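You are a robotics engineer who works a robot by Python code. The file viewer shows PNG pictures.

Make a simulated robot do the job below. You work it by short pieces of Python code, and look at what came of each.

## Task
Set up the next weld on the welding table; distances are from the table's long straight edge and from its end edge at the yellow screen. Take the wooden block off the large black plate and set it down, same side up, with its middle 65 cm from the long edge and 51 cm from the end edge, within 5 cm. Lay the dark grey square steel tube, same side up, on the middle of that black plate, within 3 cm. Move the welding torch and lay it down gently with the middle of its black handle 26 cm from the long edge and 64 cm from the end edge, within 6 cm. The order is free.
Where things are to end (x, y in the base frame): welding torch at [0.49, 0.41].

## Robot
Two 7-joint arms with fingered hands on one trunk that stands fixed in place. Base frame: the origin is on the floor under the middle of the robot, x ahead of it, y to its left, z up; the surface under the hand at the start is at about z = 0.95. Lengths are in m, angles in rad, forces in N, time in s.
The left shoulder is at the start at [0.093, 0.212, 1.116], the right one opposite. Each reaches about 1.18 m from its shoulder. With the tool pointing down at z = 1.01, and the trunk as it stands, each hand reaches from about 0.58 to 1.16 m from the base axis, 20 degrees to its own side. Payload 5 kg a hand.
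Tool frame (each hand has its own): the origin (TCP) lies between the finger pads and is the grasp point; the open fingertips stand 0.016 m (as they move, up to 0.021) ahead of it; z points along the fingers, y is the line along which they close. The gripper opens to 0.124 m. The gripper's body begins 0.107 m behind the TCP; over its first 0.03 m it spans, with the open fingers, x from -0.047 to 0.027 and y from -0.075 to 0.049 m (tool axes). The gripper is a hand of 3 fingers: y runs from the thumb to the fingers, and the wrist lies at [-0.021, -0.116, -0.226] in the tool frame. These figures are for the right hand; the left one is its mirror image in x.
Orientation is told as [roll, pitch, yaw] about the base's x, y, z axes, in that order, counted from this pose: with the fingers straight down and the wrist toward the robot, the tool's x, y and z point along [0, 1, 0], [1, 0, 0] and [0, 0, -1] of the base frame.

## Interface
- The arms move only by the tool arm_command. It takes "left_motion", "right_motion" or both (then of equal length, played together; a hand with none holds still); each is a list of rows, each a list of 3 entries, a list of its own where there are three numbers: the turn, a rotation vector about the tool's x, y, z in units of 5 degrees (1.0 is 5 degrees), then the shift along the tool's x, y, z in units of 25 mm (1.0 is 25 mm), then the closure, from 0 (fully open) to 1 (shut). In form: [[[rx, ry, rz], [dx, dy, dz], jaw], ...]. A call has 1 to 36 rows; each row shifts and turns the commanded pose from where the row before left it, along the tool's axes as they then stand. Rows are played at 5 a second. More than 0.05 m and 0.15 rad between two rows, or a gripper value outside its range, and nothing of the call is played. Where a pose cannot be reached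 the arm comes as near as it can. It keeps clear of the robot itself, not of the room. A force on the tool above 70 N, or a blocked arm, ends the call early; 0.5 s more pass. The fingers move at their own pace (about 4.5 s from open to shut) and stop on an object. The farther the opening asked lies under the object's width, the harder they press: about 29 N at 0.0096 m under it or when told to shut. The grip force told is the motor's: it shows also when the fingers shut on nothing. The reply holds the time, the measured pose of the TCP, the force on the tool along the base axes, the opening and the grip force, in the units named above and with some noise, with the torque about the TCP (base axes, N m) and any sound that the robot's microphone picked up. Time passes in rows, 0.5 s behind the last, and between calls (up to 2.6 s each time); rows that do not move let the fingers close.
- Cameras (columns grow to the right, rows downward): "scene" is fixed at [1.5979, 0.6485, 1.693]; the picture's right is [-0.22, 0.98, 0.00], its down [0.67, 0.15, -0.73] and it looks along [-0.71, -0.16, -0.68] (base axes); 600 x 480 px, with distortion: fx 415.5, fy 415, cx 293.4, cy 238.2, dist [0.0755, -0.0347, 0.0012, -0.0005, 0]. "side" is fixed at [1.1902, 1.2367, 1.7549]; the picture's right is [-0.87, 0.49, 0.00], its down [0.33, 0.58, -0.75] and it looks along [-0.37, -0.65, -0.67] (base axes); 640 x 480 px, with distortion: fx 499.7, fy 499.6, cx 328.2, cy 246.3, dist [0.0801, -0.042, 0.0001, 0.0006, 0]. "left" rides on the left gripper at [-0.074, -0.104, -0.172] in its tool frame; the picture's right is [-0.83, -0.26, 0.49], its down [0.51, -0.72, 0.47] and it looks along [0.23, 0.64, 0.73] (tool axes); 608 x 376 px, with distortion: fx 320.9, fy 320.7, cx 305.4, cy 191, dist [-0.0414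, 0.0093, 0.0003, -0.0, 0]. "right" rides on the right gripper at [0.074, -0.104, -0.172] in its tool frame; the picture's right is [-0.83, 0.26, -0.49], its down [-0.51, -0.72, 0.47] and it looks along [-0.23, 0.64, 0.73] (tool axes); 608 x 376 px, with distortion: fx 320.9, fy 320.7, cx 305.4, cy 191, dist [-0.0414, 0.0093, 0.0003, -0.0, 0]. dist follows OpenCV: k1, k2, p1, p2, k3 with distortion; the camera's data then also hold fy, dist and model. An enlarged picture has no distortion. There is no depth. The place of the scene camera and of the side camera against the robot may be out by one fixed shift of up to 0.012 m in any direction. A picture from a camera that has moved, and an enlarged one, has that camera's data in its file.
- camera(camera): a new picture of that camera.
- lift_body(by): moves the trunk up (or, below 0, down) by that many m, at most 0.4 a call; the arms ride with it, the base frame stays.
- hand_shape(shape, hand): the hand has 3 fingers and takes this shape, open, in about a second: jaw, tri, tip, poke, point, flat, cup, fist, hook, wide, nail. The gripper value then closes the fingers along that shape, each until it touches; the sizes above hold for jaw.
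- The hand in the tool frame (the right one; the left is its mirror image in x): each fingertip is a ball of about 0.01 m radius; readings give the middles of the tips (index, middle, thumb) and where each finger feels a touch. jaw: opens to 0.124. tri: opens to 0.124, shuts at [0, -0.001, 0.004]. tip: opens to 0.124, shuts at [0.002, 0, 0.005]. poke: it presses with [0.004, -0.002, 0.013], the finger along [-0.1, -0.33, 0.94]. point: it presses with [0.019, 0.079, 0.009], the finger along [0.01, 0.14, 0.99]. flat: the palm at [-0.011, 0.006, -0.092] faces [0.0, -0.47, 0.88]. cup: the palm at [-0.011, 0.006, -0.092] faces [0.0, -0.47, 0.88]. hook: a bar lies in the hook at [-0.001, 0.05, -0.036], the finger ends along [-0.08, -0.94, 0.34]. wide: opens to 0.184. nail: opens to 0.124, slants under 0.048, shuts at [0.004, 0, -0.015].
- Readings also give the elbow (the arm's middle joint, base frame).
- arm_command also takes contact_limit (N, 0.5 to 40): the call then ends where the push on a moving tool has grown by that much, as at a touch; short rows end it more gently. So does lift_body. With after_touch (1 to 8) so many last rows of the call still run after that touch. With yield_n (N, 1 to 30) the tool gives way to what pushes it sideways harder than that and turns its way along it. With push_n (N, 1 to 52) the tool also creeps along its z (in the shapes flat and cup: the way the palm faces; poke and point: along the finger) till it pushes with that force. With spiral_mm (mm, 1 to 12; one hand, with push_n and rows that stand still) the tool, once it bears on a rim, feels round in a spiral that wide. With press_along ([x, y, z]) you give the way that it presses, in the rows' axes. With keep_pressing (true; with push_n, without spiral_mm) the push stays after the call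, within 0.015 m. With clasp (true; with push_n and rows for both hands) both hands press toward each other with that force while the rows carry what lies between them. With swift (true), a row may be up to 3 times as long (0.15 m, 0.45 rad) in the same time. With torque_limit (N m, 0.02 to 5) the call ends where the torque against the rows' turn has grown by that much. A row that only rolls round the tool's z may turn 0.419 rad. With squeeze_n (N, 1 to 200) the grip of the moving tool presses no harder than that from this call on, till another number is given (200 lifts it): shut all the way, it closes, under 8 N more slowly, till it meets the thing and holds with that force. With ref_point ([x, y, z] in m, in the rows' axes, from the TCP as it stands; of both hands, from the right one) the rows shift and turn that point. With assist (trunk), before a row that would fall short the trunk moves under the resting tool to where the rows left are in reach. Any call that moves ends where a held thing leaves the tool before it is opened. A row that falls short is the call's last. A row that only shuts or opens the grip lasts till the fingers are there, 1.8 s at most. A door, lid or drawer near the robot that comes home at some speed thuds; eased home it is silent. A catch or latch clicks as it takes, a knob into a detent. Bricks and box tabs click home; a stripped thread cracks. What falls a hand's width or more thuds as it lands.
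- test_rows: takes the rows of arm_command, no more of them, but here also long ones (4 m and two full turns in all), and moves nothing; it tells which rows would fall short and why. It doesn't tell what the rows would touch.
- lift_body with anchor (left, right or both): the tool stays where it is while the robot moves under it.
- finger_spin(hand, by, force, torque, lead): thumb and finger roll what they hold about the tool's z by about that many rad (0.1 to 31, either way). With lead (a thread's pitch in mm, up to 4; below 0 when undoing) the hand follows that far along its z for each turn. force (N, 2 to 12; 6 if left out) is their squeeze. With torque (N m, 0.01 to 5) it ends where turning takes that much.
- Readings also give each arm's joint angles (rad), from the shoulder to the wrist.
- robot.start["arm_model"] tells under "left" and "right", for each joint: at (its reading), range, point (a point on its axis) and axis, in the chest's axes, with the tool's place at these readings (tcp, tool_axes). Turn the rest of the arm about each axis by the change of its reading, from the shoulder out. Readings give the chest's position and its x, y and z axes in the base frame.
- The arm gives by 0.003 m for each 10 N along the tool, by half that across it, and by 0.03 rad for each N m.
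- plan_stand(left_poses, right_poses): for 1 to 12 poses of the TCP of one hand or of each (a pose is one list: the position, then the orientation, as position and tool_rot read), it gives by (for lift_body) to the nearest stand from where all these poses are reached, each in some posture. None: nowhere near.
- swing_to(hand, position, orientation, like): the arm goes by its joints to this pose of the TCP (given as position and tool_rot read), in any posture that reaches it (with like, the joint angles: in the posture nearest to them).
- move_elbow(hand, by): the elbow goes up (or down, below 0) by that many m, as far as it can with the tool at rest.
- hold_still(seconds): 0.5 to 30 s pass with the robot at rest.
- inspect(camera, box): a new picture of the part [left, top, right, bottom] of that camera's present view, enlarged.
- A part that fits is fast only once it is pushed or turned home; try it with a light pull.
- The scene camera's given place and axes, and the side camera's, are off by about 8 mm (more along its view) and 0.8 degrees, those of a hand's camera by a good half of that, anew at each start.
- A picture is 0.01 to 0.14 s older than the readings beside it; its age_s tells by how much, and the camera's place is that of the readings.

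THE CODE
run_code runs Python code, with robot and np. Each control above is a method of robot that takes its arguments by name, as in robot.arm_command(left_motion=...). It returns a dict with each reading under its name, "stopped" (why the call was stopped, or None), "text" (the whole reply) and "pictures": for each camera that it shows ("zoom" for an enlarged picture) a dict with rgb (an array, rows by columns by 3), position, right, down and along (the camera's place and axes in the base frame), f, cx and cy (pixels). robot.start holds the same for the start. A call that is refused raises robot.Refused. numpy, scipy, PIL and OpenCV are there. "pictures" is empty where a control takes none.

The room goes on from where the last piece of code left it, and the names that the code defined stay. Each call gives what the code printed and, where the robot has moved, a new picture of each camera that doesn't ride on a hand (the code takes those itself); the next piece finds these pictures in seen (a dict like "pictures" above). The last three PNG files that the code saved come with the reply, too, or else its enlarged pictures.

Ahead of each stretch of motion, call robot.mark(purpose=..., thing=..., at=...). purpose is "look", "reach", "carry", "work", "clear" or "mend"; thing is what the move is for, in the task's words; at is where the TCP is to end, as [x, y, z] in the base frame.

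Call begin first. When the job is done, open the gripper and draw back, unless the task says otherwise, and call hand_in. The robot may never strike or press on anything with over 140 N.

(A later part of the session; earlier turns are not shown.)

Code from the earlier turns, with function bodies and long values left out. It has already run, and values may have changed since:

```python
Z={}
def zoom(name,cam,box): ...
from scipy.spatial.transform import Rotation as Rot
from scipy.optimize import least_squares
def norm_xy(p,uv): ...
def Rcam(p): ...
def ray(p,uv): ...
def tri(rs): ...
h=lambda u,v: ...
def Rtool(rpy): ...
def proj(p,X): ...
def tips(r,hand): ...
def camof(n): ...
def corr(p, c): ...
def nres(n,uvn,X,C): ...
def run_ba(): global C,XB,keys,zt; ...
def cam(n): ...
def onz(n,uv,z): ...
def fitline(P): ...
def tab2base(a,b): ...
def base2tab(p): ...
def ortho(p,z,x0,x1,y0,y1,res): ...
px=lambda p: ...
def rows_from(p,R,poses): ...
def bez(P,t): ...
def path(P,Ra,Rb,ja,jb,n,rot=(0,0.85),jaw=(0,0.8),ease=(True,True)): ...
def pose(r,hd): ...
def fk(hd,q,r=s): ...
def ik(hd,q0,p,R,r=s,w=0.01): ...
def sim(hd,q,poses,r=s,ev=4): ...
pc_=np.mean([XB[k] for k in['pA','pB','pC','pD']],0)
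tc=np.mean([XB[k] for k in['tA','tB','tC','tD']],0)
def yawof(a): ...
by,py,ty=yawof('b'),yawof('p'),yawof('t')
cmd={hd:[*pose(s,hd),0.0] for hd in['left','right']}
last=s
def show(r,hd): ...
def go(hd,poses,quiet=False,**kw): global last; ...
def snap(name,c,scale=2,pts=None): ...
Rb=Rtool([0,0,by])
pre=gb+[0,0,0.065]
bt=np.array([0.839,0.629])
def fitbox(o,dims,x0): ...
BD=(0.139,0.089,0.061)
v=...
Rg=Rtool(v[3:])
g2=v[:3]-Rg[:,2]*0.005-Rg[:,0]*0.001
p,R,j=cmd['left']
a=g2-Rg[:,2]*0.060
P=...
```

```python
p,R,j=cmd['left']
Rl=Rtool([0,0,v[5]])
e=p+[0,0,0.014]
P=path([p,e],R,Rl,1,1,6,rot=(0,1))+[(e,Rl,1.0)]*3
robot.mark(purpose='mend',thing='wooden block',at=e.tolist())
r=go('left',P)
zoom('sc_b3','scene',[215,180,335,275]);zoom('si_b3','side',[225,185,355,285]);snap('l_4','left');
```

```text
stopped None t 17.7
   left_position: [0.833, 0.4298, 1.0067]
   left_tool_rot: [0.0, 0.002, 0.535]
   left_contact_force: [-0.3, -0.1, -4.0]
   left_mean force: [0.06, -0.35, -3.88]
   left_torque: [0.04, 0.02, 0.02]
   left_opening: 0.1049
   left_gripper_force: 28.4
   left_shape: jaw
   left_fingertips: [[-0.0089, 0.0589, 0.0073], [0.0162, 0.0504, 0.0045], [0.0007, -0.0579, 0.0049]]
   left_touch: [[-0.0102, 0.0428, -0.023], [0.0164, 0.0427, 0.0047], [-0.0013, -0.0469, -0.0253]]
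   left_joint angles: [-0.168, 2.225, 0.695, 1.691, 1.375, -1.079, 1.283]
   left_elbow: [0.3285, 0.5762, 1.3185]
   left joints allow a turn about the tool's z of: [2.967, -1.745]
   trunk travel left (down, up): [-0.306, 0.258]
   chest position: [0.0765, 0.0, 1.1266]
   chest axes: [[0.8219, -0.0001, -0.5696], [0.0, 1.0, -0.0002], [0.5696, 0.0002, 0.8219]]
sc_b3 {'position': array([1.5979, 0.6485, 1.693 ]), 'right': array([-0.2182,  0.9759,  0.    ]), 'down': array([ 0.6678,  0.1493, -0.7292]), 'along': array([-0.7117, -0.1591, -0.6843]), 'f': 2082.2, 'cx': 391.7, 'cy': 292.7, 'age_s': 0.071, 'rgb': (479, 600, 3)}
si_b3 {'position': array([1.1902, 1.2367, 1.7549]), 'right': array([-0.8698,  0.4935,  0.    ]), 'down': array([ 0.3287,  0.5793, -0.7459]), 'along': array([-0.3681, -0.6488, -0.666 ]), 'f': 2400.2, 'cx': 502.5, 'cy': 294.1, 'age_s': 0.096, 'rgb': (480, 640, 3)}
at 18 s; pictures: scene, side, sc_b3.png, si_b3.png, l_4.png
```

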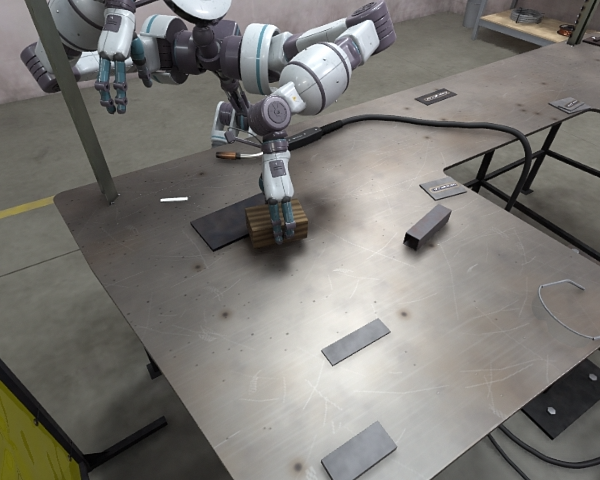

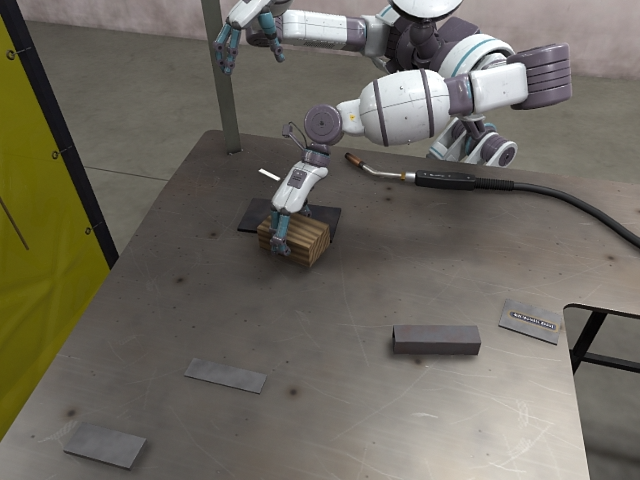

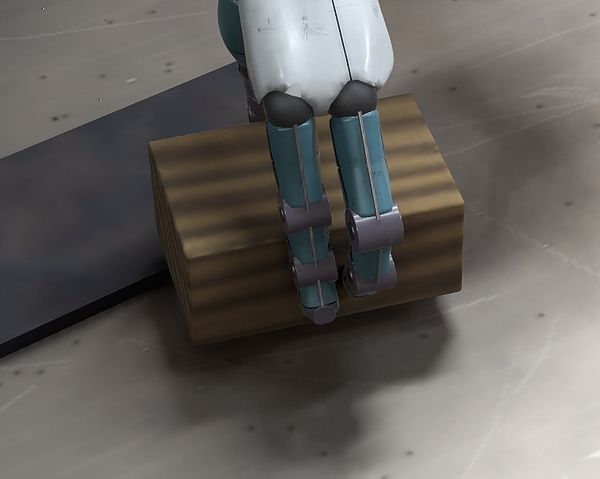

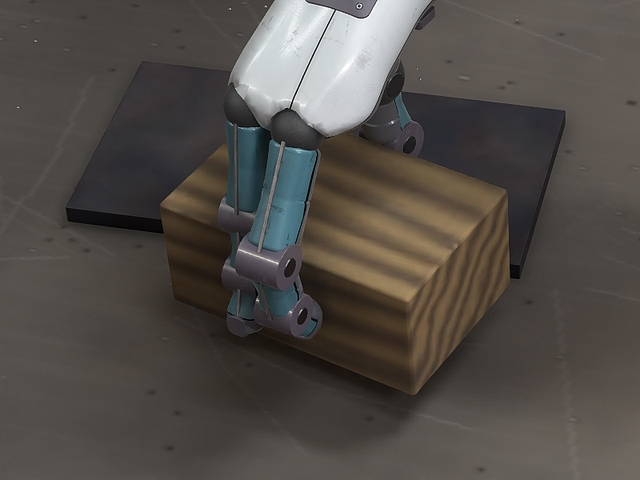

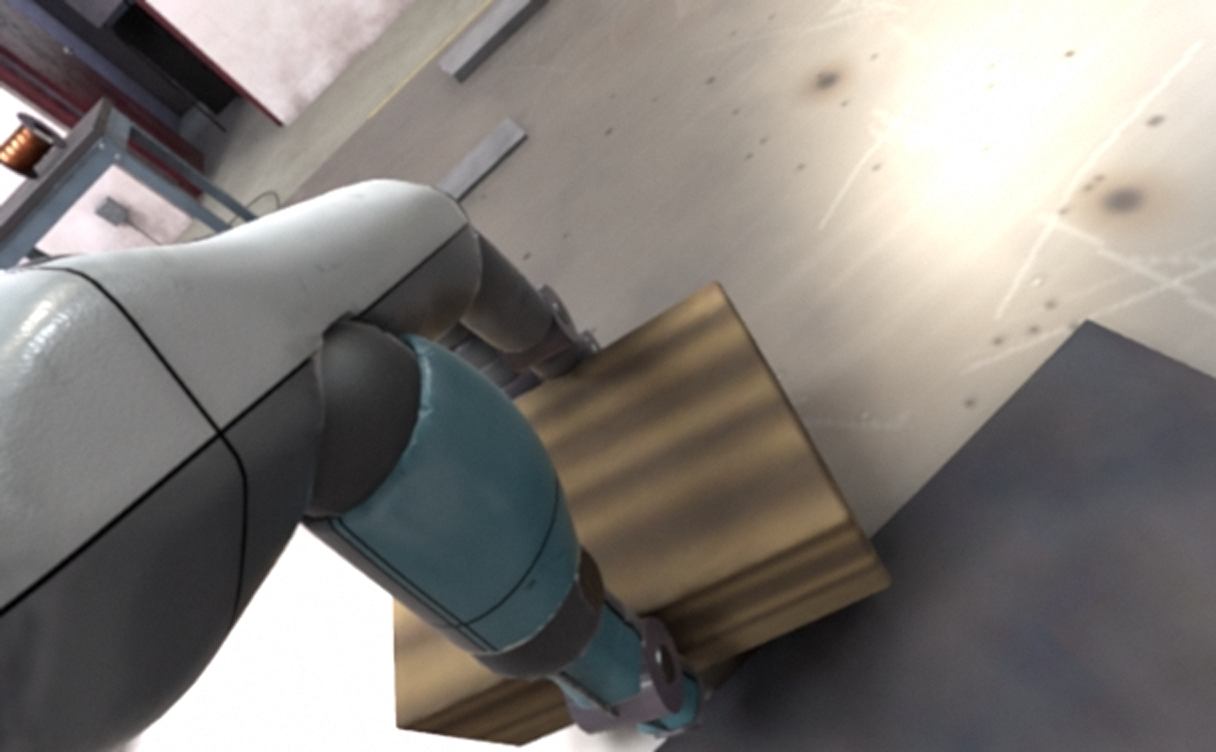

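```python
p,R,j=cmd['left']
pb=np.r_[bt+0.002*Rb[:2,1],0.988]
e=pb+[0,0,0.007]
P=path([p,(p+e)/2+[0,0,0.006],e],R,Rb,1,1,18,rot=(0.1,0.95))
robot.mark(purpose='carry',thing='wooden block',at=pb.tolist())
r=go('left',P)
if r['stopped'] is None:
    P=[(e-[0,0,0.0015*i],Rb,1) for i in range(1,8)]
    r=go('left',P,contact_limit=3.0)
zoom('sc_g','scene',[290,180,460,320]);
```

```text
stopped None t 22.4
   left_position: [0.8391, 0.6292, 0.9956]
   left_tool_rot: [-0.002, -0.001, 0.788]
   left_contact_force: [0.0, 0.0, -3.6]
   left_torque: [0.01, 0.0, 0.0]
   left_opening: 0.1045
   left_gripper_force: 29.3
   left_shape: jaw
   left_fingertips: [[-0.0072, 0.06, 0.0071], [0.015, 0.0498, 0.0049], [-0.0008, -0.0558, 0.0063]]
   left_touch: [[-0.0099, 0.0443, -0.023], [0.0152, 0.0432, 0.0063], [-0.002, -0.0458, -0.025]]
   left_joint angles: [-0.194, 2.119, 0.637, 1.421, 1.384, -1.082, 1.169]
   left_elbow: [0.3039, 0.6086, 1.2848]
   left joints allow a turn about the tool's z of: [2.094, -1.745]
   trunk travel left (down, up): [-0.306, 0.258]
   chest position: [0.0765, 0.0, 1.1263]
   chest axes: [[0.8218, -0.0001, -0.5698], [0.0, 1.0, -0.0002], [0.5698, 0.0002, 0.8218]]
stopped stopped in row 7 (left hand): the force on the tool changed by as much as was asked; the commanded pose now lies on the row's line, as far along as the tool got t 24.6
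   left_position: [0.8395, 0.6293, 0.988]
   left_tool_rot: [-0.002, -0.003, 0.788]
   left_contact_force: [-0.4, 0.2, -2.1]
   left_torque: [0.06, -0.08, 0.01]
   left_opening: 0.1044
   left_gripper_force: 29.4
   left_shape: jaw
   left_fingertips: [[-0.0072, 0.06, 0.0071], [0.015, 0.0498, 0.0049], [0.0001, -0.0564, 0.0059]]
   left_touch: [[-0.0104, 0.0445, -0.0233], [0.0152, 0.043, 0.005], [-0.0026, -0.0459, -0.026]]
   left_joint angles: [-0.202, 2.117, 0.634, 1.424, 1.375, -1.07, 1.18]
   left_elbow: [0.3059, 0.6108, 1.2786]
   left joints allow a turn about the tool's z of: [2.094, -1.745]
   trunk travel left (down, up): [-0.305, 0.258]
   chest position: [0.0763, -0.0001, 1.1263]
   chest axes: [[0.8219, -0.0001, -0.5696], [0.0, 1.0, -0.0001], [0.5696, 0.0001, 0.8219]]
   stopped in row 7 (left hand): the force on the tool changed by as much as was asked; the commanded pose now lies on the row's line, as far along as the tool got
sc_g {'position': array([1.5979, 0.6485, 1.693 ]), 'right': array([-0.2182,  0.9759,  0.    ]), 'down': array([ 0.6678,  0.1493, -0.7292]), 'along': array([-0.7117, -0.1591, -0.6843]), 'f': 1422.9, 'cx': 23.4, 'cy': 199.1, 'age_s': 0.079, 'rgb': (479, 600, 3)}
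at 25 s; pictures: scene, side, sc_g.png
```

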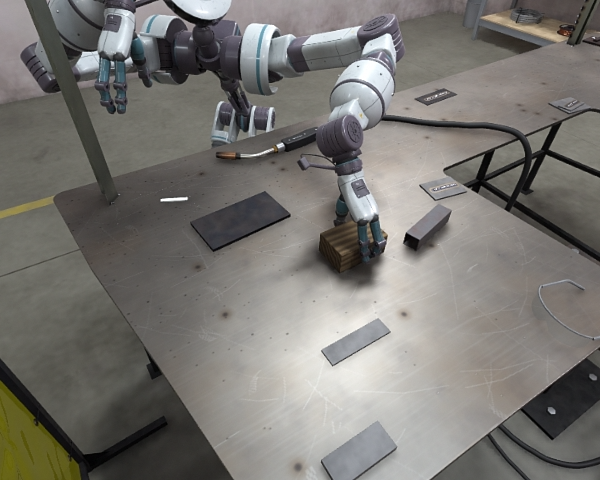

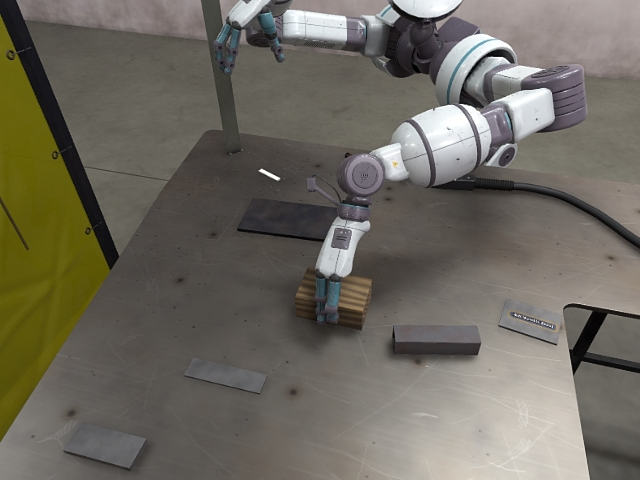

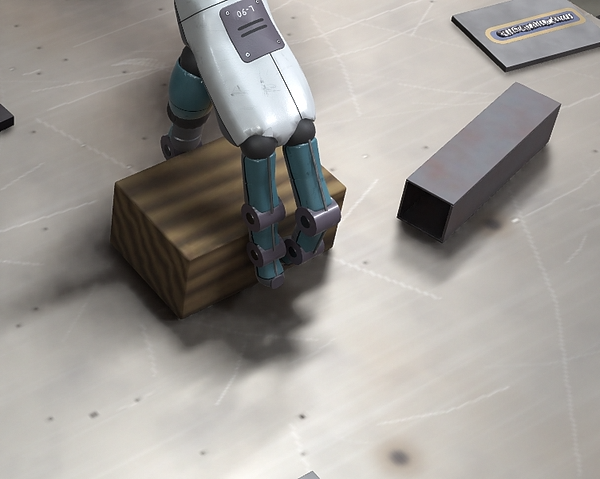

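```python
p,R,j=cmd['left']
p1=p-[0,0,0.001]
robot.mark(purpose='clear',thing='wooden block',at=(p+[0,0,0.06]).tolist())
r=go('left',[(p1,R,1.0),(p1,R,0.0),(p1,R,0.0)],quiet=True)
print(r['left_opening'],r['left_position'],r['left_contact_force'],r['left_fingertips'],r.get('left_touch'))
assert r['left_opening']>0.118
cmd['left'][0]=np.array(r['left_position']);cmd['left'][1]=Rb
p,R,j=cmd['left']
Rt=Rtool([0,0,ty])
gt=np.r_[tc[:2],0.9715]-Rt[:,0]*0.002
pre=gt+[0,0,0.055]
P=path([p,p+[0,0,0.08],p+[0,0,0.13],pre+[0,0,0.07],pre],R,Rt,0,0.33,16,rot=(0.2,0.9),jaw=(0.3,0.9))
print(np.array([x[0] for x in P]).round(3))
t=robot.test_rows(left_motion=rows_from(p,R,P))['text'];print(t);assert 'every row' in t
robot.mark(purpose='reach',thing='dark grey square steel tube',at=gt.tolist())
r=go('left',P)
snap('l_5','left',pts=[XB[k] for k in['tA','tB','tC','tD','tAb']]);
```

```text
0.116 [0.8402, 0.6283, 0.9888] [0.5, -0.7, 0.3] [[-0.0081, 0.0691, 0.0047], [0.0156, 0.0723, 0.0047], [-0.0012, -0.0723, 0.0022]] None
Traceback (most recent call last):
  File "code20", line 7, in <module>
    assert r['left_opening']>0.118
           ^^^^^^^^^^^^^^^^^^^^^^^
AssertionError
at 28 s; pictures: scene, side
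```

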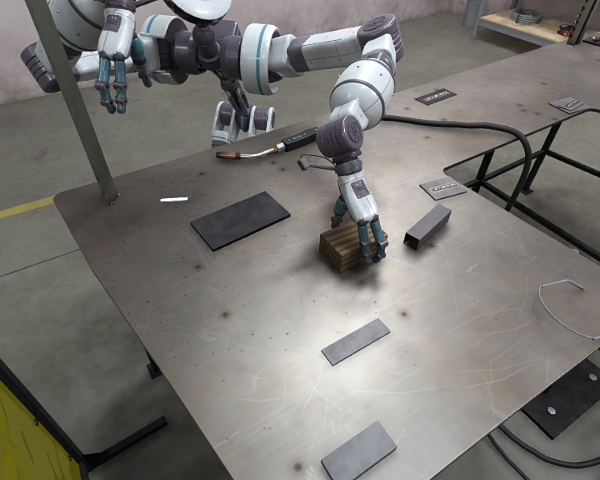

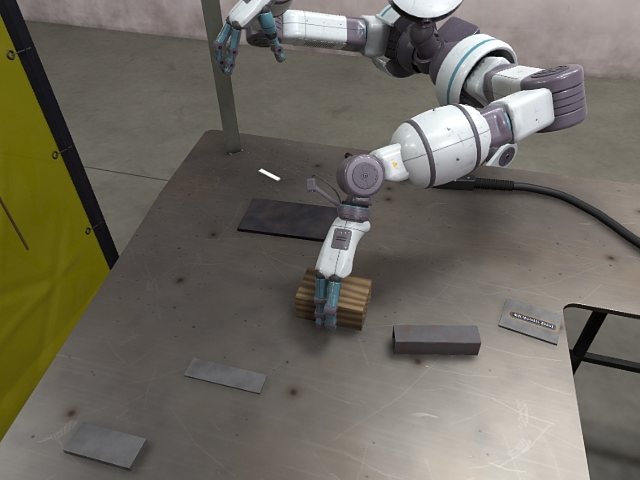

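```python
cmd['left']=[np.r_[pb[:2],0.9885],Rb,0.0]
def go(hd,poses,quiet=False,**kw):
    global last
    p0=cmd[hd]
    r=robot.arm_command(**{hd+'_motion':rows_from(p0[0],p0[1],poses)},**kw)
    if r['stopped'] is None: cmd[hd]=list(poses[-1])
    elif "row's line" in r['stopped']:
        m=np.array(r[hd+'_position']);k=np.argmin([np.linalg.norm(x[0]-m) for x in poses])
        cmd[hd]=[np.r_[poses[k][0][:2],m[2]],poses[k][1],poses[k][2]]
    else: cmd[hd]=[np.array(r[hd+'_position']),Rtool(r[hd+'_tool_rot']),cmd[hd][2]]
    last=r
    if not quiet: show(r,hd)
    return r
p,R,j=cmd['left']
Rt=Rtool([0,0,ty])
gt=np.r_[tc[:2],0.9715]-Rt[:,0]*0.002
pre=gt+[0,0,0.055]
P=path([p,p+[0,0,0.08],p+[0,0,0.13],pre+[0,0,0.07],pre],R,Rt,0,0.33,16,rot=(0.2,0.9),jaw=(0.35,0.9))
print(np.array([x[0] for x in P]).round(3))
t=robot.test_rows(left_motion=rows_from(p,R,P))['text'];print(t);assert 'every row' in t
robot.mark(purpose='reach',thing='dark grey square steel tube',at=gt.tolist())
r=go('left',P)
snap('l_5','left',pts=[XB[k] for k in['tA','tB','tC','tD','tAb']]);
```

```text
[[0.84  0.63  0.993]
 [0.84  0.631 1.007]
 [0.839 0.632 1.028]
 [0.835 0.638 1.051]
 [0.827 0.651 1.07 ]
 [0.814 0.669 1.081]
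 [0.801 0.688 1.087]
 [0.787 0.709 1.088]
 [0.773 0.729 1.086]
 [0.759 0.749 1.082]
 [0.745 0.769 1.075]
 [0.733 0.787 1.065]
 [0.724 0.8   1.053]
 [0.719 0.808 1.04 ]
 [0.717 0.81  1.03 ]
 [0.717 0.81  1.026]]
every row is in reach
left fingertips at the last pose, as now bent (base frame): [[0.759, 0.865, 1.02], [0.739, 0.88, 1.02], [0.681, 0.747, 1.023]]
stopped None t 33.4
   left_position: [0.7163, 0.8091, 1.0242]
   left_tool_rot: [-0.005, 0.0, 1.035]
   left_contact_force: [0.2, 0.0, 0.2]
   left_torque: [-0.06, -0.04, 0.01]
   left_opening: 0.0839
   left_gripper_force: 0.0
   left_shape: jaw
   left_fingertips: [[-0.0087, 0.0507, 0.0043], [0.0155, 0.0513, 0.0051], [-0.0003, -0.052, 0.0034]]
   left_joint angles: [0.072, 1.864, 0.518, 1.37, 1.269, -1.243, 1.077]
   left_elbow: [0.2018, 0.6655, 1.2338]
   left joints allow a turn about the tool's z of: [1.92, -1.745]
   trunk travel left (down, up): [-0.305, 0.258]
   chest position: [0.0762, -0.0002, 1.1263]
   chest axes: [[0.822, 0.0001, -0.5695], [-0.0001, 1.0, 0.0], [0.5695, 0.0, 0.822]]
at 33 s; pictures: scene, side, l_5.png
```

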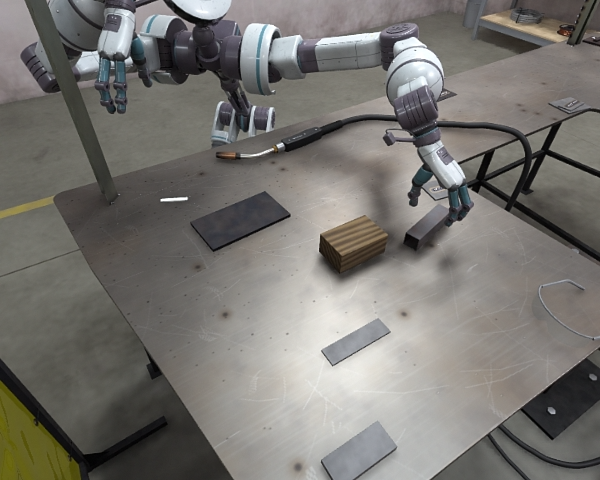

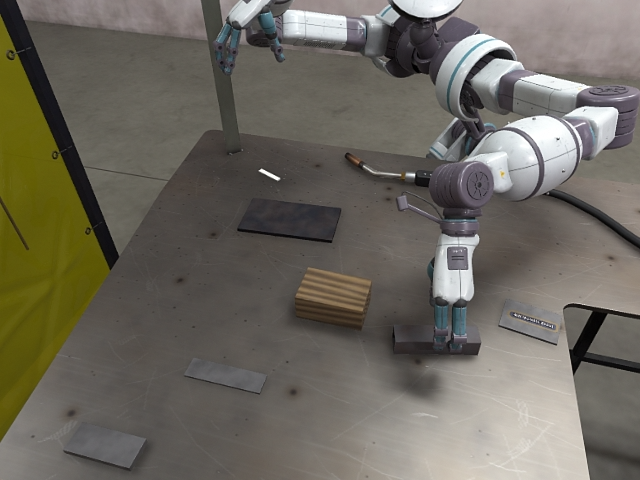

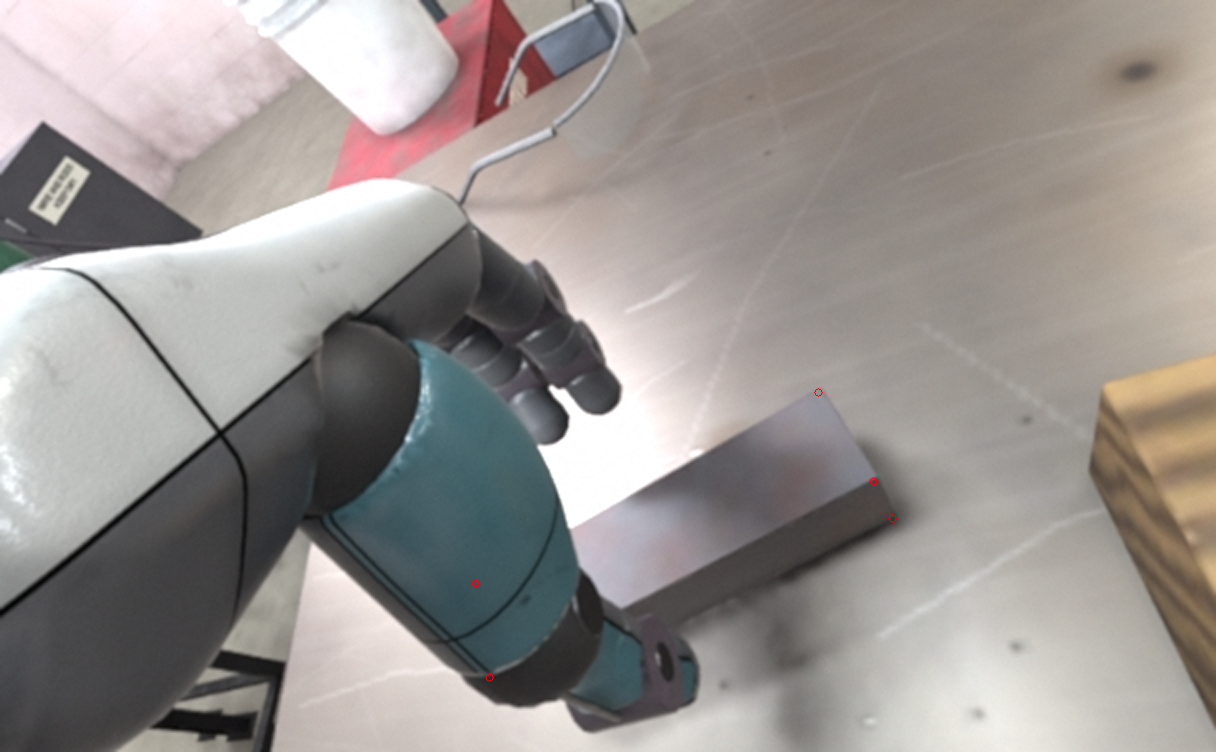

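```python
cmd['left'][0]=np.array([0.7165,0.8095,1.0243])
p,R,j=cmd['left']
P=path([p,gt],R,Rt,j,0.5,7,jaw=(0.2,1))+[(gt,Rt,1.0)]*3
r=go('left',P)
if r['stopped'] is None and r['left_gripper_force']>25:
    pt_=np.r_[pc_[:2]-Rtool([0,0,py])[:2,0]*0.002,0.9715+0.0094]
    robot.mark(purpose='carry',thing='dark grey square steel tube',at=pt_.tolist())
    snap('l_6','left')
    e=gt+[0,0,0.016]
    r=go('left',path([gt,e],Rt,Rt,1,1,6))
    snap('l_7','left');zoom('sc_t2','scene',[380,170,480,260])
```

```text
stopped None t 37.0
   left_position: [0.7169, 0.8107, 0.9706]
   left_tool_rot: [-0.005, 0.0, 1.035]
   left_contact_force: [-0.2, -0.4, -0.1]
   left_mean force: [0.16, -0.51, 0.48]
   left_torque: [-0.02, 0.0, -0.06]
   left_opening: 0.0335
   left_gripper_force: 28.5
   left_shape: jaw
   left_fingertips: [[-0.0084, 0.0263, 0.0041], [0.0164, 0.0272, 0.0039], [0.0, -0.028, 0.0035]]
   left_touch: [[-0.009, 0.0193, 0.0046], [0.0163, 0.0195, 0.0034], [0.0001, -0.0205, 0.0026]]
   left_joint angles: [0.017, 1.843, 0.494, 1.393, 1.239, -1.173, 1.129]
   left_elbow: [0.2014, 0.6694, 1.2162]
   left joints allow a turn about the tool's z of: [2.094, -1.745]
   trunk travel left (down, up): [-0.305, 0.258]
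   chest position: [0.0763, -0.0002, 1.1263]
   chest axes: [[0.8219, 0.0, -0.5696], [0.0, 1.0, 0.0], [0.5696, 0.0, 0.8219]]
stopped None t 38.5
   left_position: [0.718, 0.8104, 0.9879]
   left_tool_rot: [-0.006, 0.001, 1.035]
   left_contact_force: [1.0, 1.1, -4.6]
   left_torque: [0.01, 0.03, 0.03]
   left_opening: 0.0333
   left_gripper_force: 28.7
   left_shape: jaw
   left_fingertips: [[-0.0084, 0.0263, 0.0041], [0.0155, 0.0262, 0.0042], [0.0, -0.028, 0.0035]]
   left_touch: [[-0.008, 0.0196, 0.0052], [0.016, 0.019, 0.0046], [0.0, -0.0196, 0.0025]]
   left_joint angles: [0.037, 1.85, 0.499, 1.388, 1.25, -1.196, 1.114]
   left_elbow: [0.1996, 0.6682, 1.223]
   left joints allow a turn about the tool's z of: [1.92, -1.745]
   trunk travel left (down, up): [-0.305, 0.258]
   chest position: [0.0765, 0.0002, 1.1263]
   chest axes: [[0.8218, -0.0002, -0.5697], [-0.0001, 1.0, -0.0004], [0.5697, 0.0003, 0.8218]]
sc_t2 {'position': array([1.5979, 0.6485, 1.693 ]), 'right': array([-0.2182,  0.9759,  0.    ]), 'down': array([ 0.6678,  0.1493, -0.7292]), 'along': array([-0.7117, -0.1591, -0.6843]), 'f': 2216.1, 'cx': -421.4, 'cy': 362.7, 'age_s': 0.07, 'rgb': (479, 600, 3)}
at 39 s; pictures: scene, side, l_6.png, l_7.png, sc_t2.png
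```

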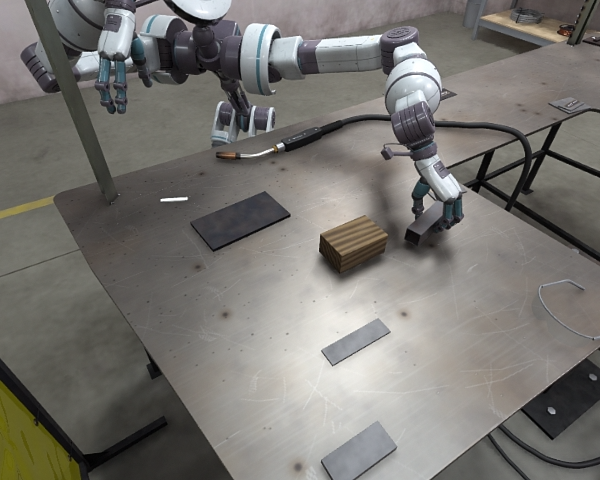

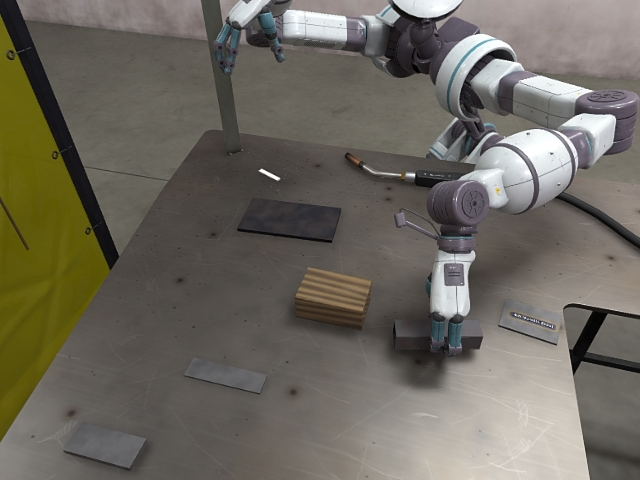

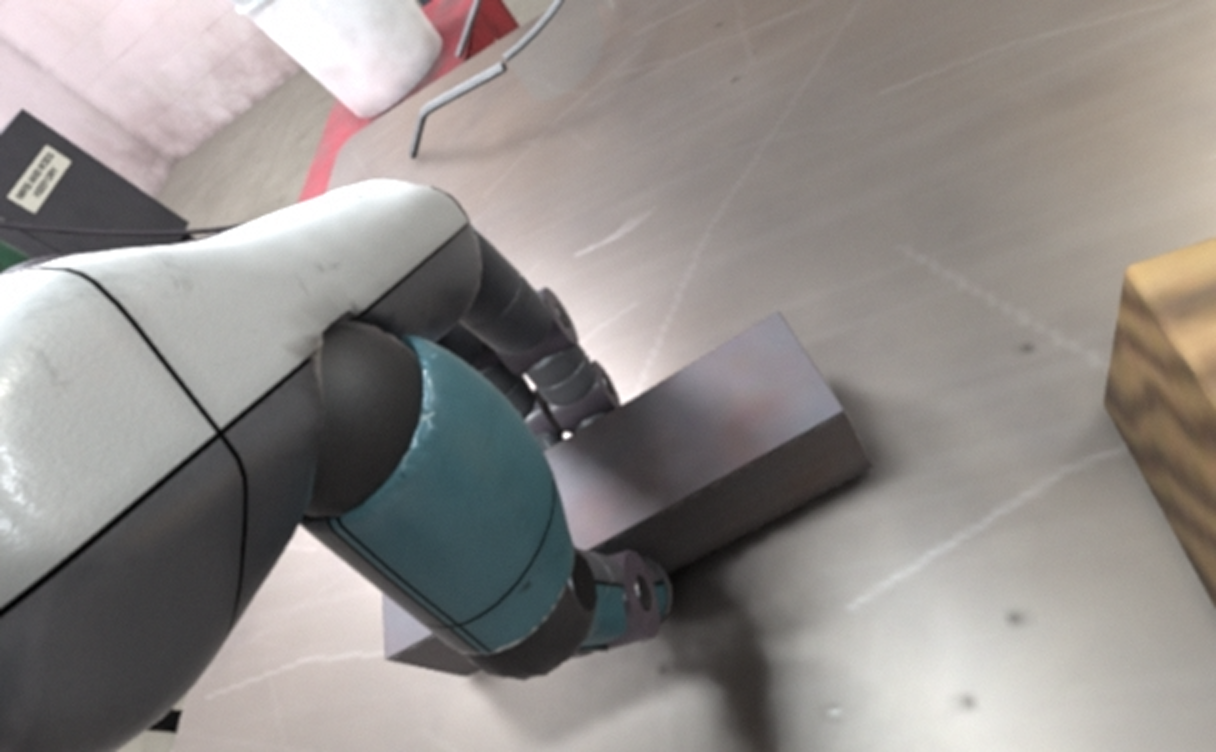

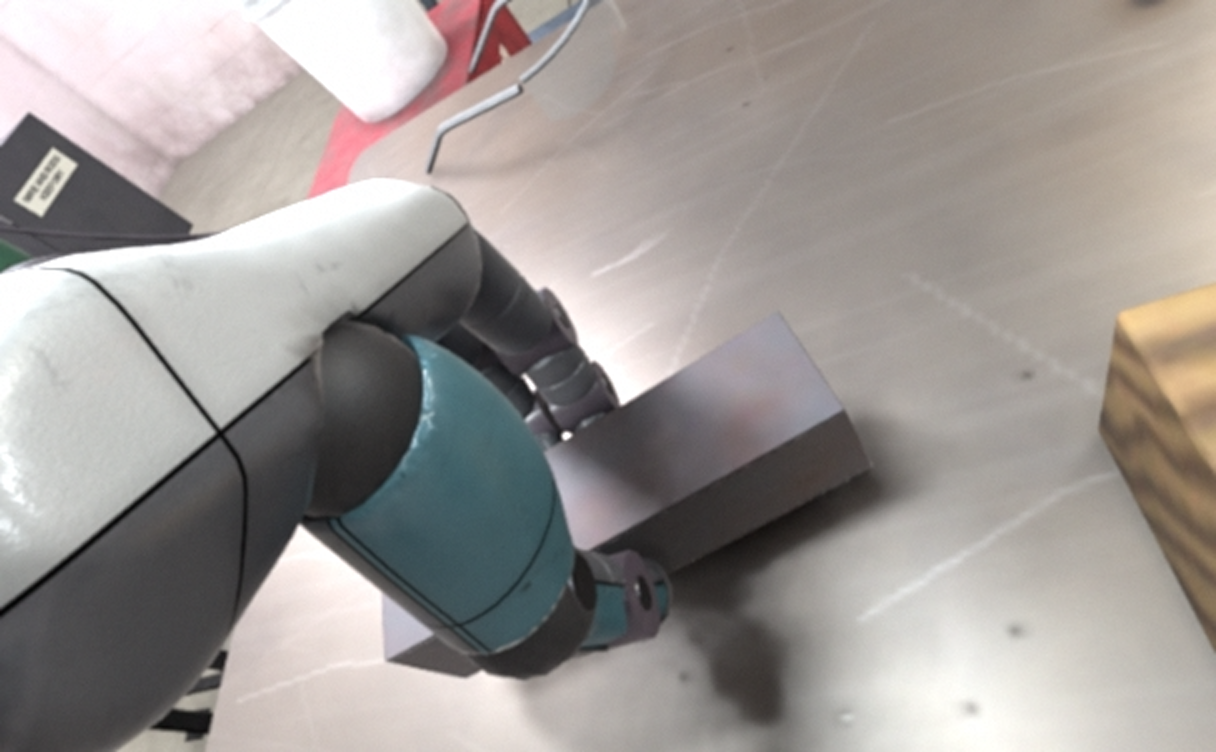

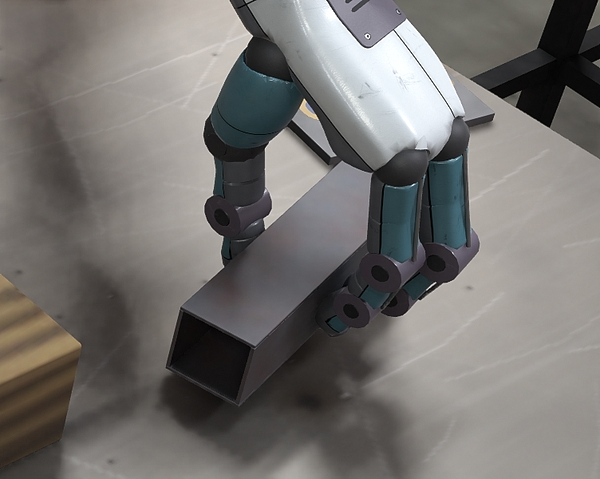

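```python
def outline(c,yaw,L,W):
    t=np.linspace(-1,1,25);o=np.ones(25)
    Q=np.c_[np.r_[t,t,o,-o]*W/2,np.r_[o,-o,t,t]*L/2]
    return np.array(c)[:2]+Q@np.array([[np.cos(yaw),np.sin(yaw)],[-np.sin(yaw),np.cos(yaw)]])
from scipy.spatial.distance import cdist
Rp=Rtool([0,0,py])
p,R,j=cmd['left']
e=pt_+[0,0,0.008]
P=path([p,[0.60,0.78,1.005],[0.55,0.50,1.005],[0.75,0.35,1.012],e],R,Rp,1,1,34,rot=(0.05,0.8))
ob=outline(bt,by,0.139,0.089)
for q,Rq,_ in P[::2]:
    y=np.arctan2(Rq[1,1],Rq[0,1]);print(q.round(3),cdist(outline(q,y,0.16,0.04),ob).min().round(3))
print(robot.test_rows(left_motion=rows_from(p,R,P))['text'])
zoom('si_b4','side',[280,255,390,340]);zoom('sc_b4','scene',[305,205,400,280]);
```

```text
[0.715 0.81  0.988] 0.064
[0.701 0.804 0.99 ] 0.07
[0.677 0.787 0.993] 0.074
[0.654 0.757 0.997] 0.069
[0.637 0.717 0.999] 0.06
[0.627 0.675 1.001] 0.053
[0.625 0.631 1.003] 0.072
[0.628 0.588 1.004] 0.102
[0.636 0.545 1.005] 0.127
[0.65  0.504 1.005] 0.149
[0.667 0.464 1.005] 0.166
[0.689 0.426 1.004] 0.182
[0.713 0.392 1.003] 0.192
[0.738 0.363 1.   ] 0.198
[0.76  0.341 0.997] 0.2
[0.776 0.327 0.993] 0.201
[0.784 0.32  0.99 ] 0.201
every row is in reach
left fingertips at the last pose, as now bent (base frame): [[0.807, 0.334, 0.985], [0.789, 0.349, 0.986], [0.766, 0.298, 0.987]]
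si_b4 {'position': array([1.1902, 1.2367, 1.7549]), 'right': array([-0.8698,  0.4935,  0.    ]), 'down': array([ 0.3287,  0.5793, -0.7459]), 'along': array([-0.3681, -0.6488, -0.666 ]), 'f': 2828.5, 'cx': 281.4, 'cy': -49.1, 'age_s': 0.095, 'rgb': (480, 640, 3)}
sc_b4 {'position': array([1.5979, 0.6485, 1.693 ]), 'right': array([-0.2182,  0.9759,  0.    ]), 'down': array([ 0.6678,  0.1493, -0.7292]), 'along': array([-0.7117, -0.1591, -0.6843]), 'f': 2636.6, 'cx': -73.7, 'cy': 212.1, 'age_s': 0.07, 'rgb': (479, 600, 3)}
at 39 s; pictures: scene, side, si_b4.png, sc_b4.png
```

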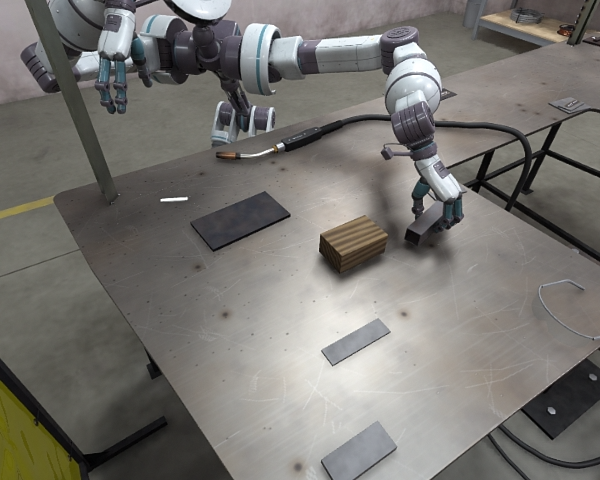

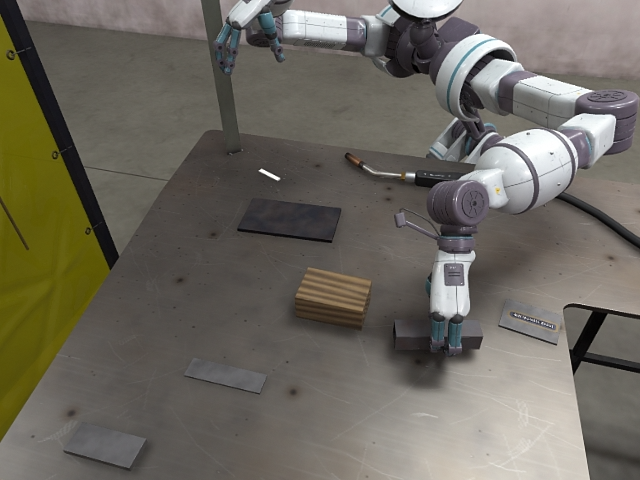

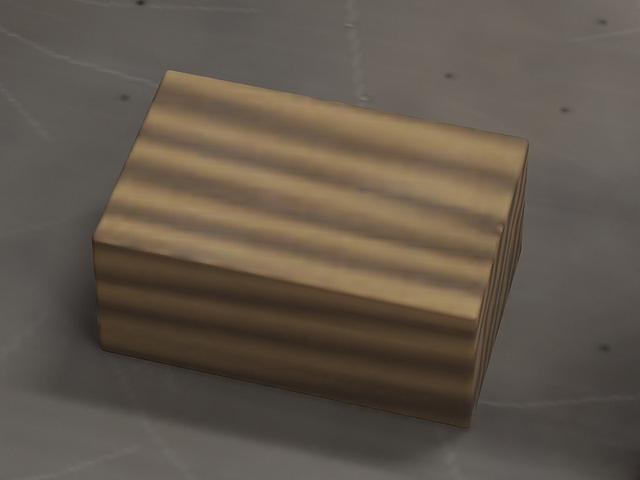

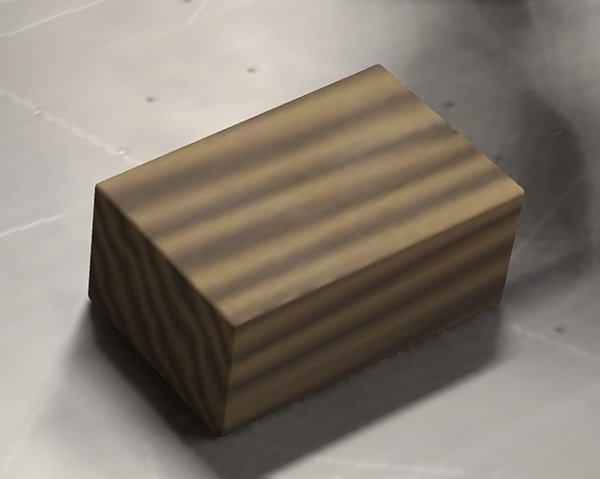

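```python
vb=fitbox([('sc_b4','A',(96,184)),('sc_b4','B',(380,64)),('sc_b4','C',(526,192)),('sc_b4','D',(235,327)),('sc_b4','Db',(219,437)),
('si_b4','A',(168,70)),('si_b4','B',(528,139)),('si_b4','C',(477,320)),('si_b4','D',(92,238)),('si_b4','Cb',(470,428))],BD,[0.84,0.63,0.98,0,0,0.8]);print(base2tab(vb))
robot.mark(purpose='carry',thing='dark grey square steel tube',at=pt_.tolist())
r=go('left',P)
if r['stopped'] is None:
    P=[(e-[0,0,0.0015*i],Rp,1) for i in range(1,9)]
    r=go('left',P,contact_limit=4.0)
snap('l_8','left');zoom('sc_t3','scene',[180,160,300,270]);
```

```text
fit [ 0.8356  0.6294  0.9806 -0.0024  0.0086  0.7825] rms 0.0004
(np.float64(0.6446061000350066), np.float64(0.515691069286611))
stopped None t 45.6
   left_position: [0.7855, 0.3186, 0.9898]
   left_tool_rot: [-0.001, -0.004, 0.862]
   left_contact_force: [-0.6, 0.2, -4.5]
   left_torque: [0.01, 0.01, -0.02]
   left_opening: 0.0334
   left_gripper_force: 29.2
   left_shape: jaw
   left_fingertips: [[-0.0084, 0.0263, 0.0041], [0.0155, 0.0262, 0.0042], [0.0, -0.028, 0.0035]]
   left_touch: [[-0.0075, 0.0203, 0.0055], [0.0167, 0.0181, 0.0049], [-0.0006, -0.0195, 0.0033]]
   left_joint angles: [-0.201, 2.386, 0.75, 1.857, 1.374, -1.344, 1.848]
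   left_elbow: [0.3767, 0.5223, 1.3489]
   left joints allow a turn about the tool's z of: [3.84, -1.396]
   trunk travel left (down, up): [-0.305, 0.258]
   chest position: [0.0765, -0.0002, 1.1265]
   chest axes: [[0.8219, 0.0, -0.5697], [0.0, 1.0, 0.0], [0.5697, 0.0, 0.8219]]
stopped stopped in row 8 (left hand): the force on the tool changed by as much as was asked; the commanded pose now lies on the row's line, as far along as the tool got t 47.8
   left_position: [0.7845, 0.3186, 0.9813]
   left_tool_rot: [-0.003, -0.002, 0.862]
   left_contact_force: [-0.2, 0.9, -1.7]
   left_torque: [-0.05, 0.0, 0.01]
   left_opening: 0.0334
   left_gripper_force: 29.0
   left_shape: jaw
   left_fingertips: [[-0.0072, 0.0264, 0.0047], [0.0155, 0.0262, 0.0042], [0.0, -0.028, 0.0035]]
   left_touch: [[-0.0077, 0.0196, 0.0052], [0.016, 0.0194, 0.0043], [0.0, -0.0201, 0.003]]
   left_joint angles: [-0.208, 2.384, 0.744, 1.866, 1.363, -1.337, 1.862]
   left_elbow: [0.3751, 0.5217, 1.346]
   left joints allow a turn about the tool's z of: [4.014, -1.396]
   trunk travel left (down, up): [-0.306, 0.258]
   chest position: [0.0763, -0.0001, 1.1265]
   chest axes: [[0.822, 0.0, -0.5695], [0.0, 1.0, -0.0001], [0.5695, 0.0001, 0.822]]
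   stopped in row 8 (left hand): the force on the tool changed by as much as was asked; the commanded pose now lies on the row's line, as far along as the tool got
sc_t3 {'position': array([1.5979, 0.6485, 1.693 ]), 'right': array([-0.2182,  0.9759,  0.    ]), 'down': array([ 0.6678,  0.1493, -0.7292]), 'along': array([-0.7117, -0.1591, -0.6843]), 'f': 1808.6, 'cx': 530.9, 'cy': 340.2, 'age_s': 0.064, 'rgb': (479, 600, 3)}
at 48 s; pictures: scene, side, l_8.png, sc_t3.png
```

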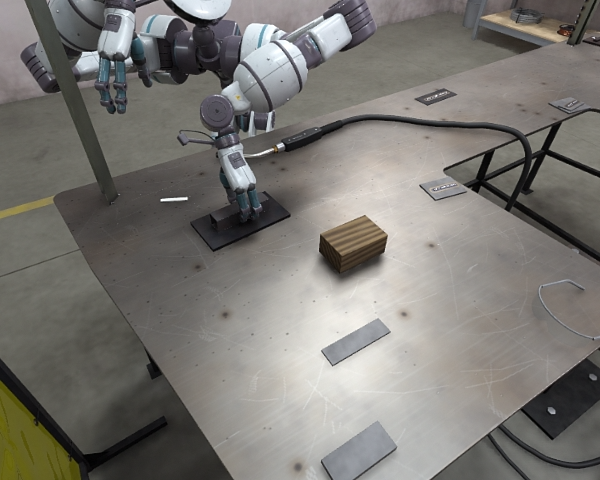

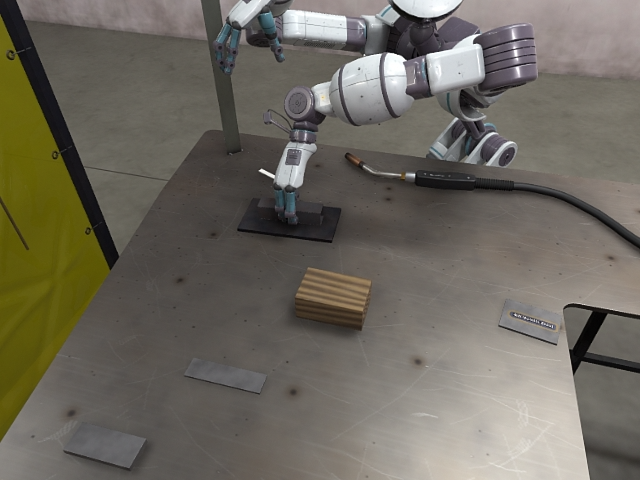

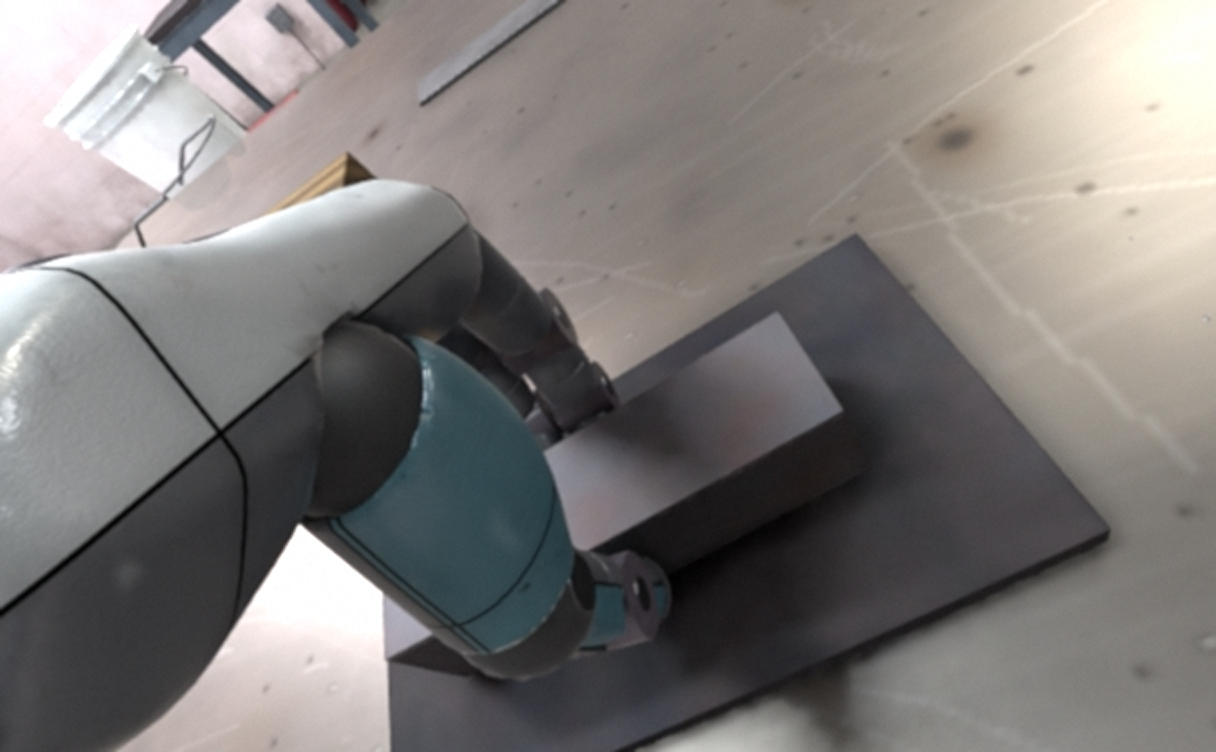

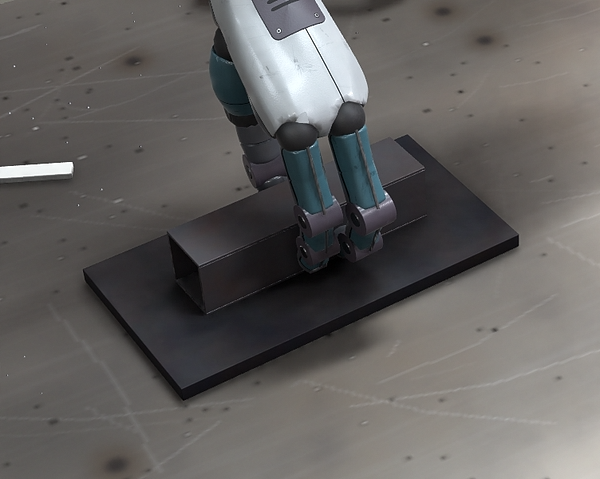

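```python
u=XB['s3']-XB['s1'];u[2]=0;u/=np.linalg.norm(u);w=np.array([u[1],-u[0],0]);hy=np.arctan2(w[1],w[0]);print(u,w,hy)
loc=lambda X:np.round([(X-XB['s2'])@u,(X-XB['s2'])@w,X[2]],4)
for nm,n,uv,z in [('front top','si_handle',(118,185),0.981),('rear top','si_handle',(537,225),0.982),('far edge','si_handle',(400,186),0.983),('far edge','si_handle',(310,184),0.983),('far edge','si_handle',(500,198),0.983),('near edge','si_handle',(400,245),0.982),('near bot','si_handle',(400,309),0.953),('near bot','sc_handle',(350,258),0.953),('far','sc_handle',(320,139),0.983),
 ('trig','si_handle',(268,179),0.975),('trig','sc_handle',(172,200),0.975),('trig','sc_handle',(153,206),0.975),('bend','si_torch',(135,218),0.968),('relief end','si_torch',(572,260),0.968)]: print(nm,loc(onz(n,uv,z)))
print('tip',loc(XB['tip']))
p,R,j=cmd['left']
for e,yw in [([0.50,0.80,1.16],0.86),([0.55,0.78,1.16],0.5)]:
    e=np.array(e)
    PL=path([p,p+[0,0,0.14],p+[0,0,0.2],e],R,Rtool([0,0,yw]),0.45,0.0,22,rot=(0.2,1),jaw=(0.15,0.9))
    sim('left',last['left_joint angles'],PL,ev=6)
    print(robot.test_rows(left_motion=rows_from(p,R,PL))['text'])
```

```text
[-0.77031764  0.63766036  0.        ] [0.63766036 0.77031764 0.        ] 0.879339138118836
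front top [-0.0881 -0.0089  0.981 ]
rear top [ 0.0696 -0.0063  0.982 ]
far edge [ 0.0186 -0.0231  0.983 ]
far edge [-0.0155 -0.0188  0.983 ]
far edge [ 0.0562 -0.0211  0.983 ]
near edge [0.0182 0.0159 0.982 ]
near bot [0.0229 0.0156 0.953 ]
near bot [0.0244 0.0172 0.953 ]
far [ 0.0406 -0.0237  0.983 ]
trig [-0.0304 -0.0321  0.975 ]
trig [-0.0288 -0.0317  0.975 ]
trig [-0.0378 -0.0324  0.975 ]
bend [-0.1968 -0.0062  0.968 ]
relief end [ 0.1708 -0.0043  0.968 ]
tip [-0.2958 -0.0881  0.9694]
5 [0.76  0.362 1.121] [-0.01  2.31  0.78  1.82  1.49 -1.47  1.63] 0.0 elbow [0.311 0.55  1.379] wr [0.668 0.288 1.346]
11 [0.643 0.558 1.163] [ 0.32  1.86  0.69  1.89  1.34 -1.66  1.26] 0.0001 elbow [0.166 0.663 1.262] wr [0.552 0.484 1.388]
17 [0.531 0.748 1.162] [ 0.52  1.45  0.83  1.77  1.03 -1.89  0.71] 0.0001 elbow [0.116 0.69  1.085] wr [0.439 0.674 1.388]
21 [0.5  0.8  1.16] [ 0.53  1.39  0.91  1.71  0.95 -1.91  0.56] 0.0 elbow [0.112 0.687 1.059] wr [0.408 0.726 1.386]
every row is in reach
left fingertips at the last pose, as now bent (base frame): [[0.522, 0.816, 1.154], [0.504, 0.831, 1.155], [0.481, 0.779, 1.156]]
5 [0.767 0.355 1.117] [-0.03  2.32  0.79  1.81  1.49 -1.45  1.63] 0.0 elbow [0.318 0.545 1.379] wr [0.674 0.283 1.342]
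11 [0.67  0.544 1.163] [ 0.26  1.88  0.72  1.85  1.37 -1.54  1.11] 0.0001 elbow [0.177 0.659 1.268] wr [0.567 0.487 1.388]
17 [0.576 0.729 1.162] [ 0.45  1.51  0.82  1.7   1.22 -1.69  0.5 ] 0.0 elbow [0.118 0.691 1.113] wr [0.466 0.688 1.388]
21 [0.55 0.78 1.16] [ 0.48  1.46  0.87  1.62  1.2  -1.72  0.33] 0.0 elbow [0.114 0.69  1.088] wr [0.438 0.743 1.386]
every row is in reach
left fingertips at the last pose, as now bent (base frame): [[0.575, 0.787, 1.154], [0.564, 0.807, 1.155], [0.525, 0.767, 1.156]]
at 48 s; pictures: scene, side
```

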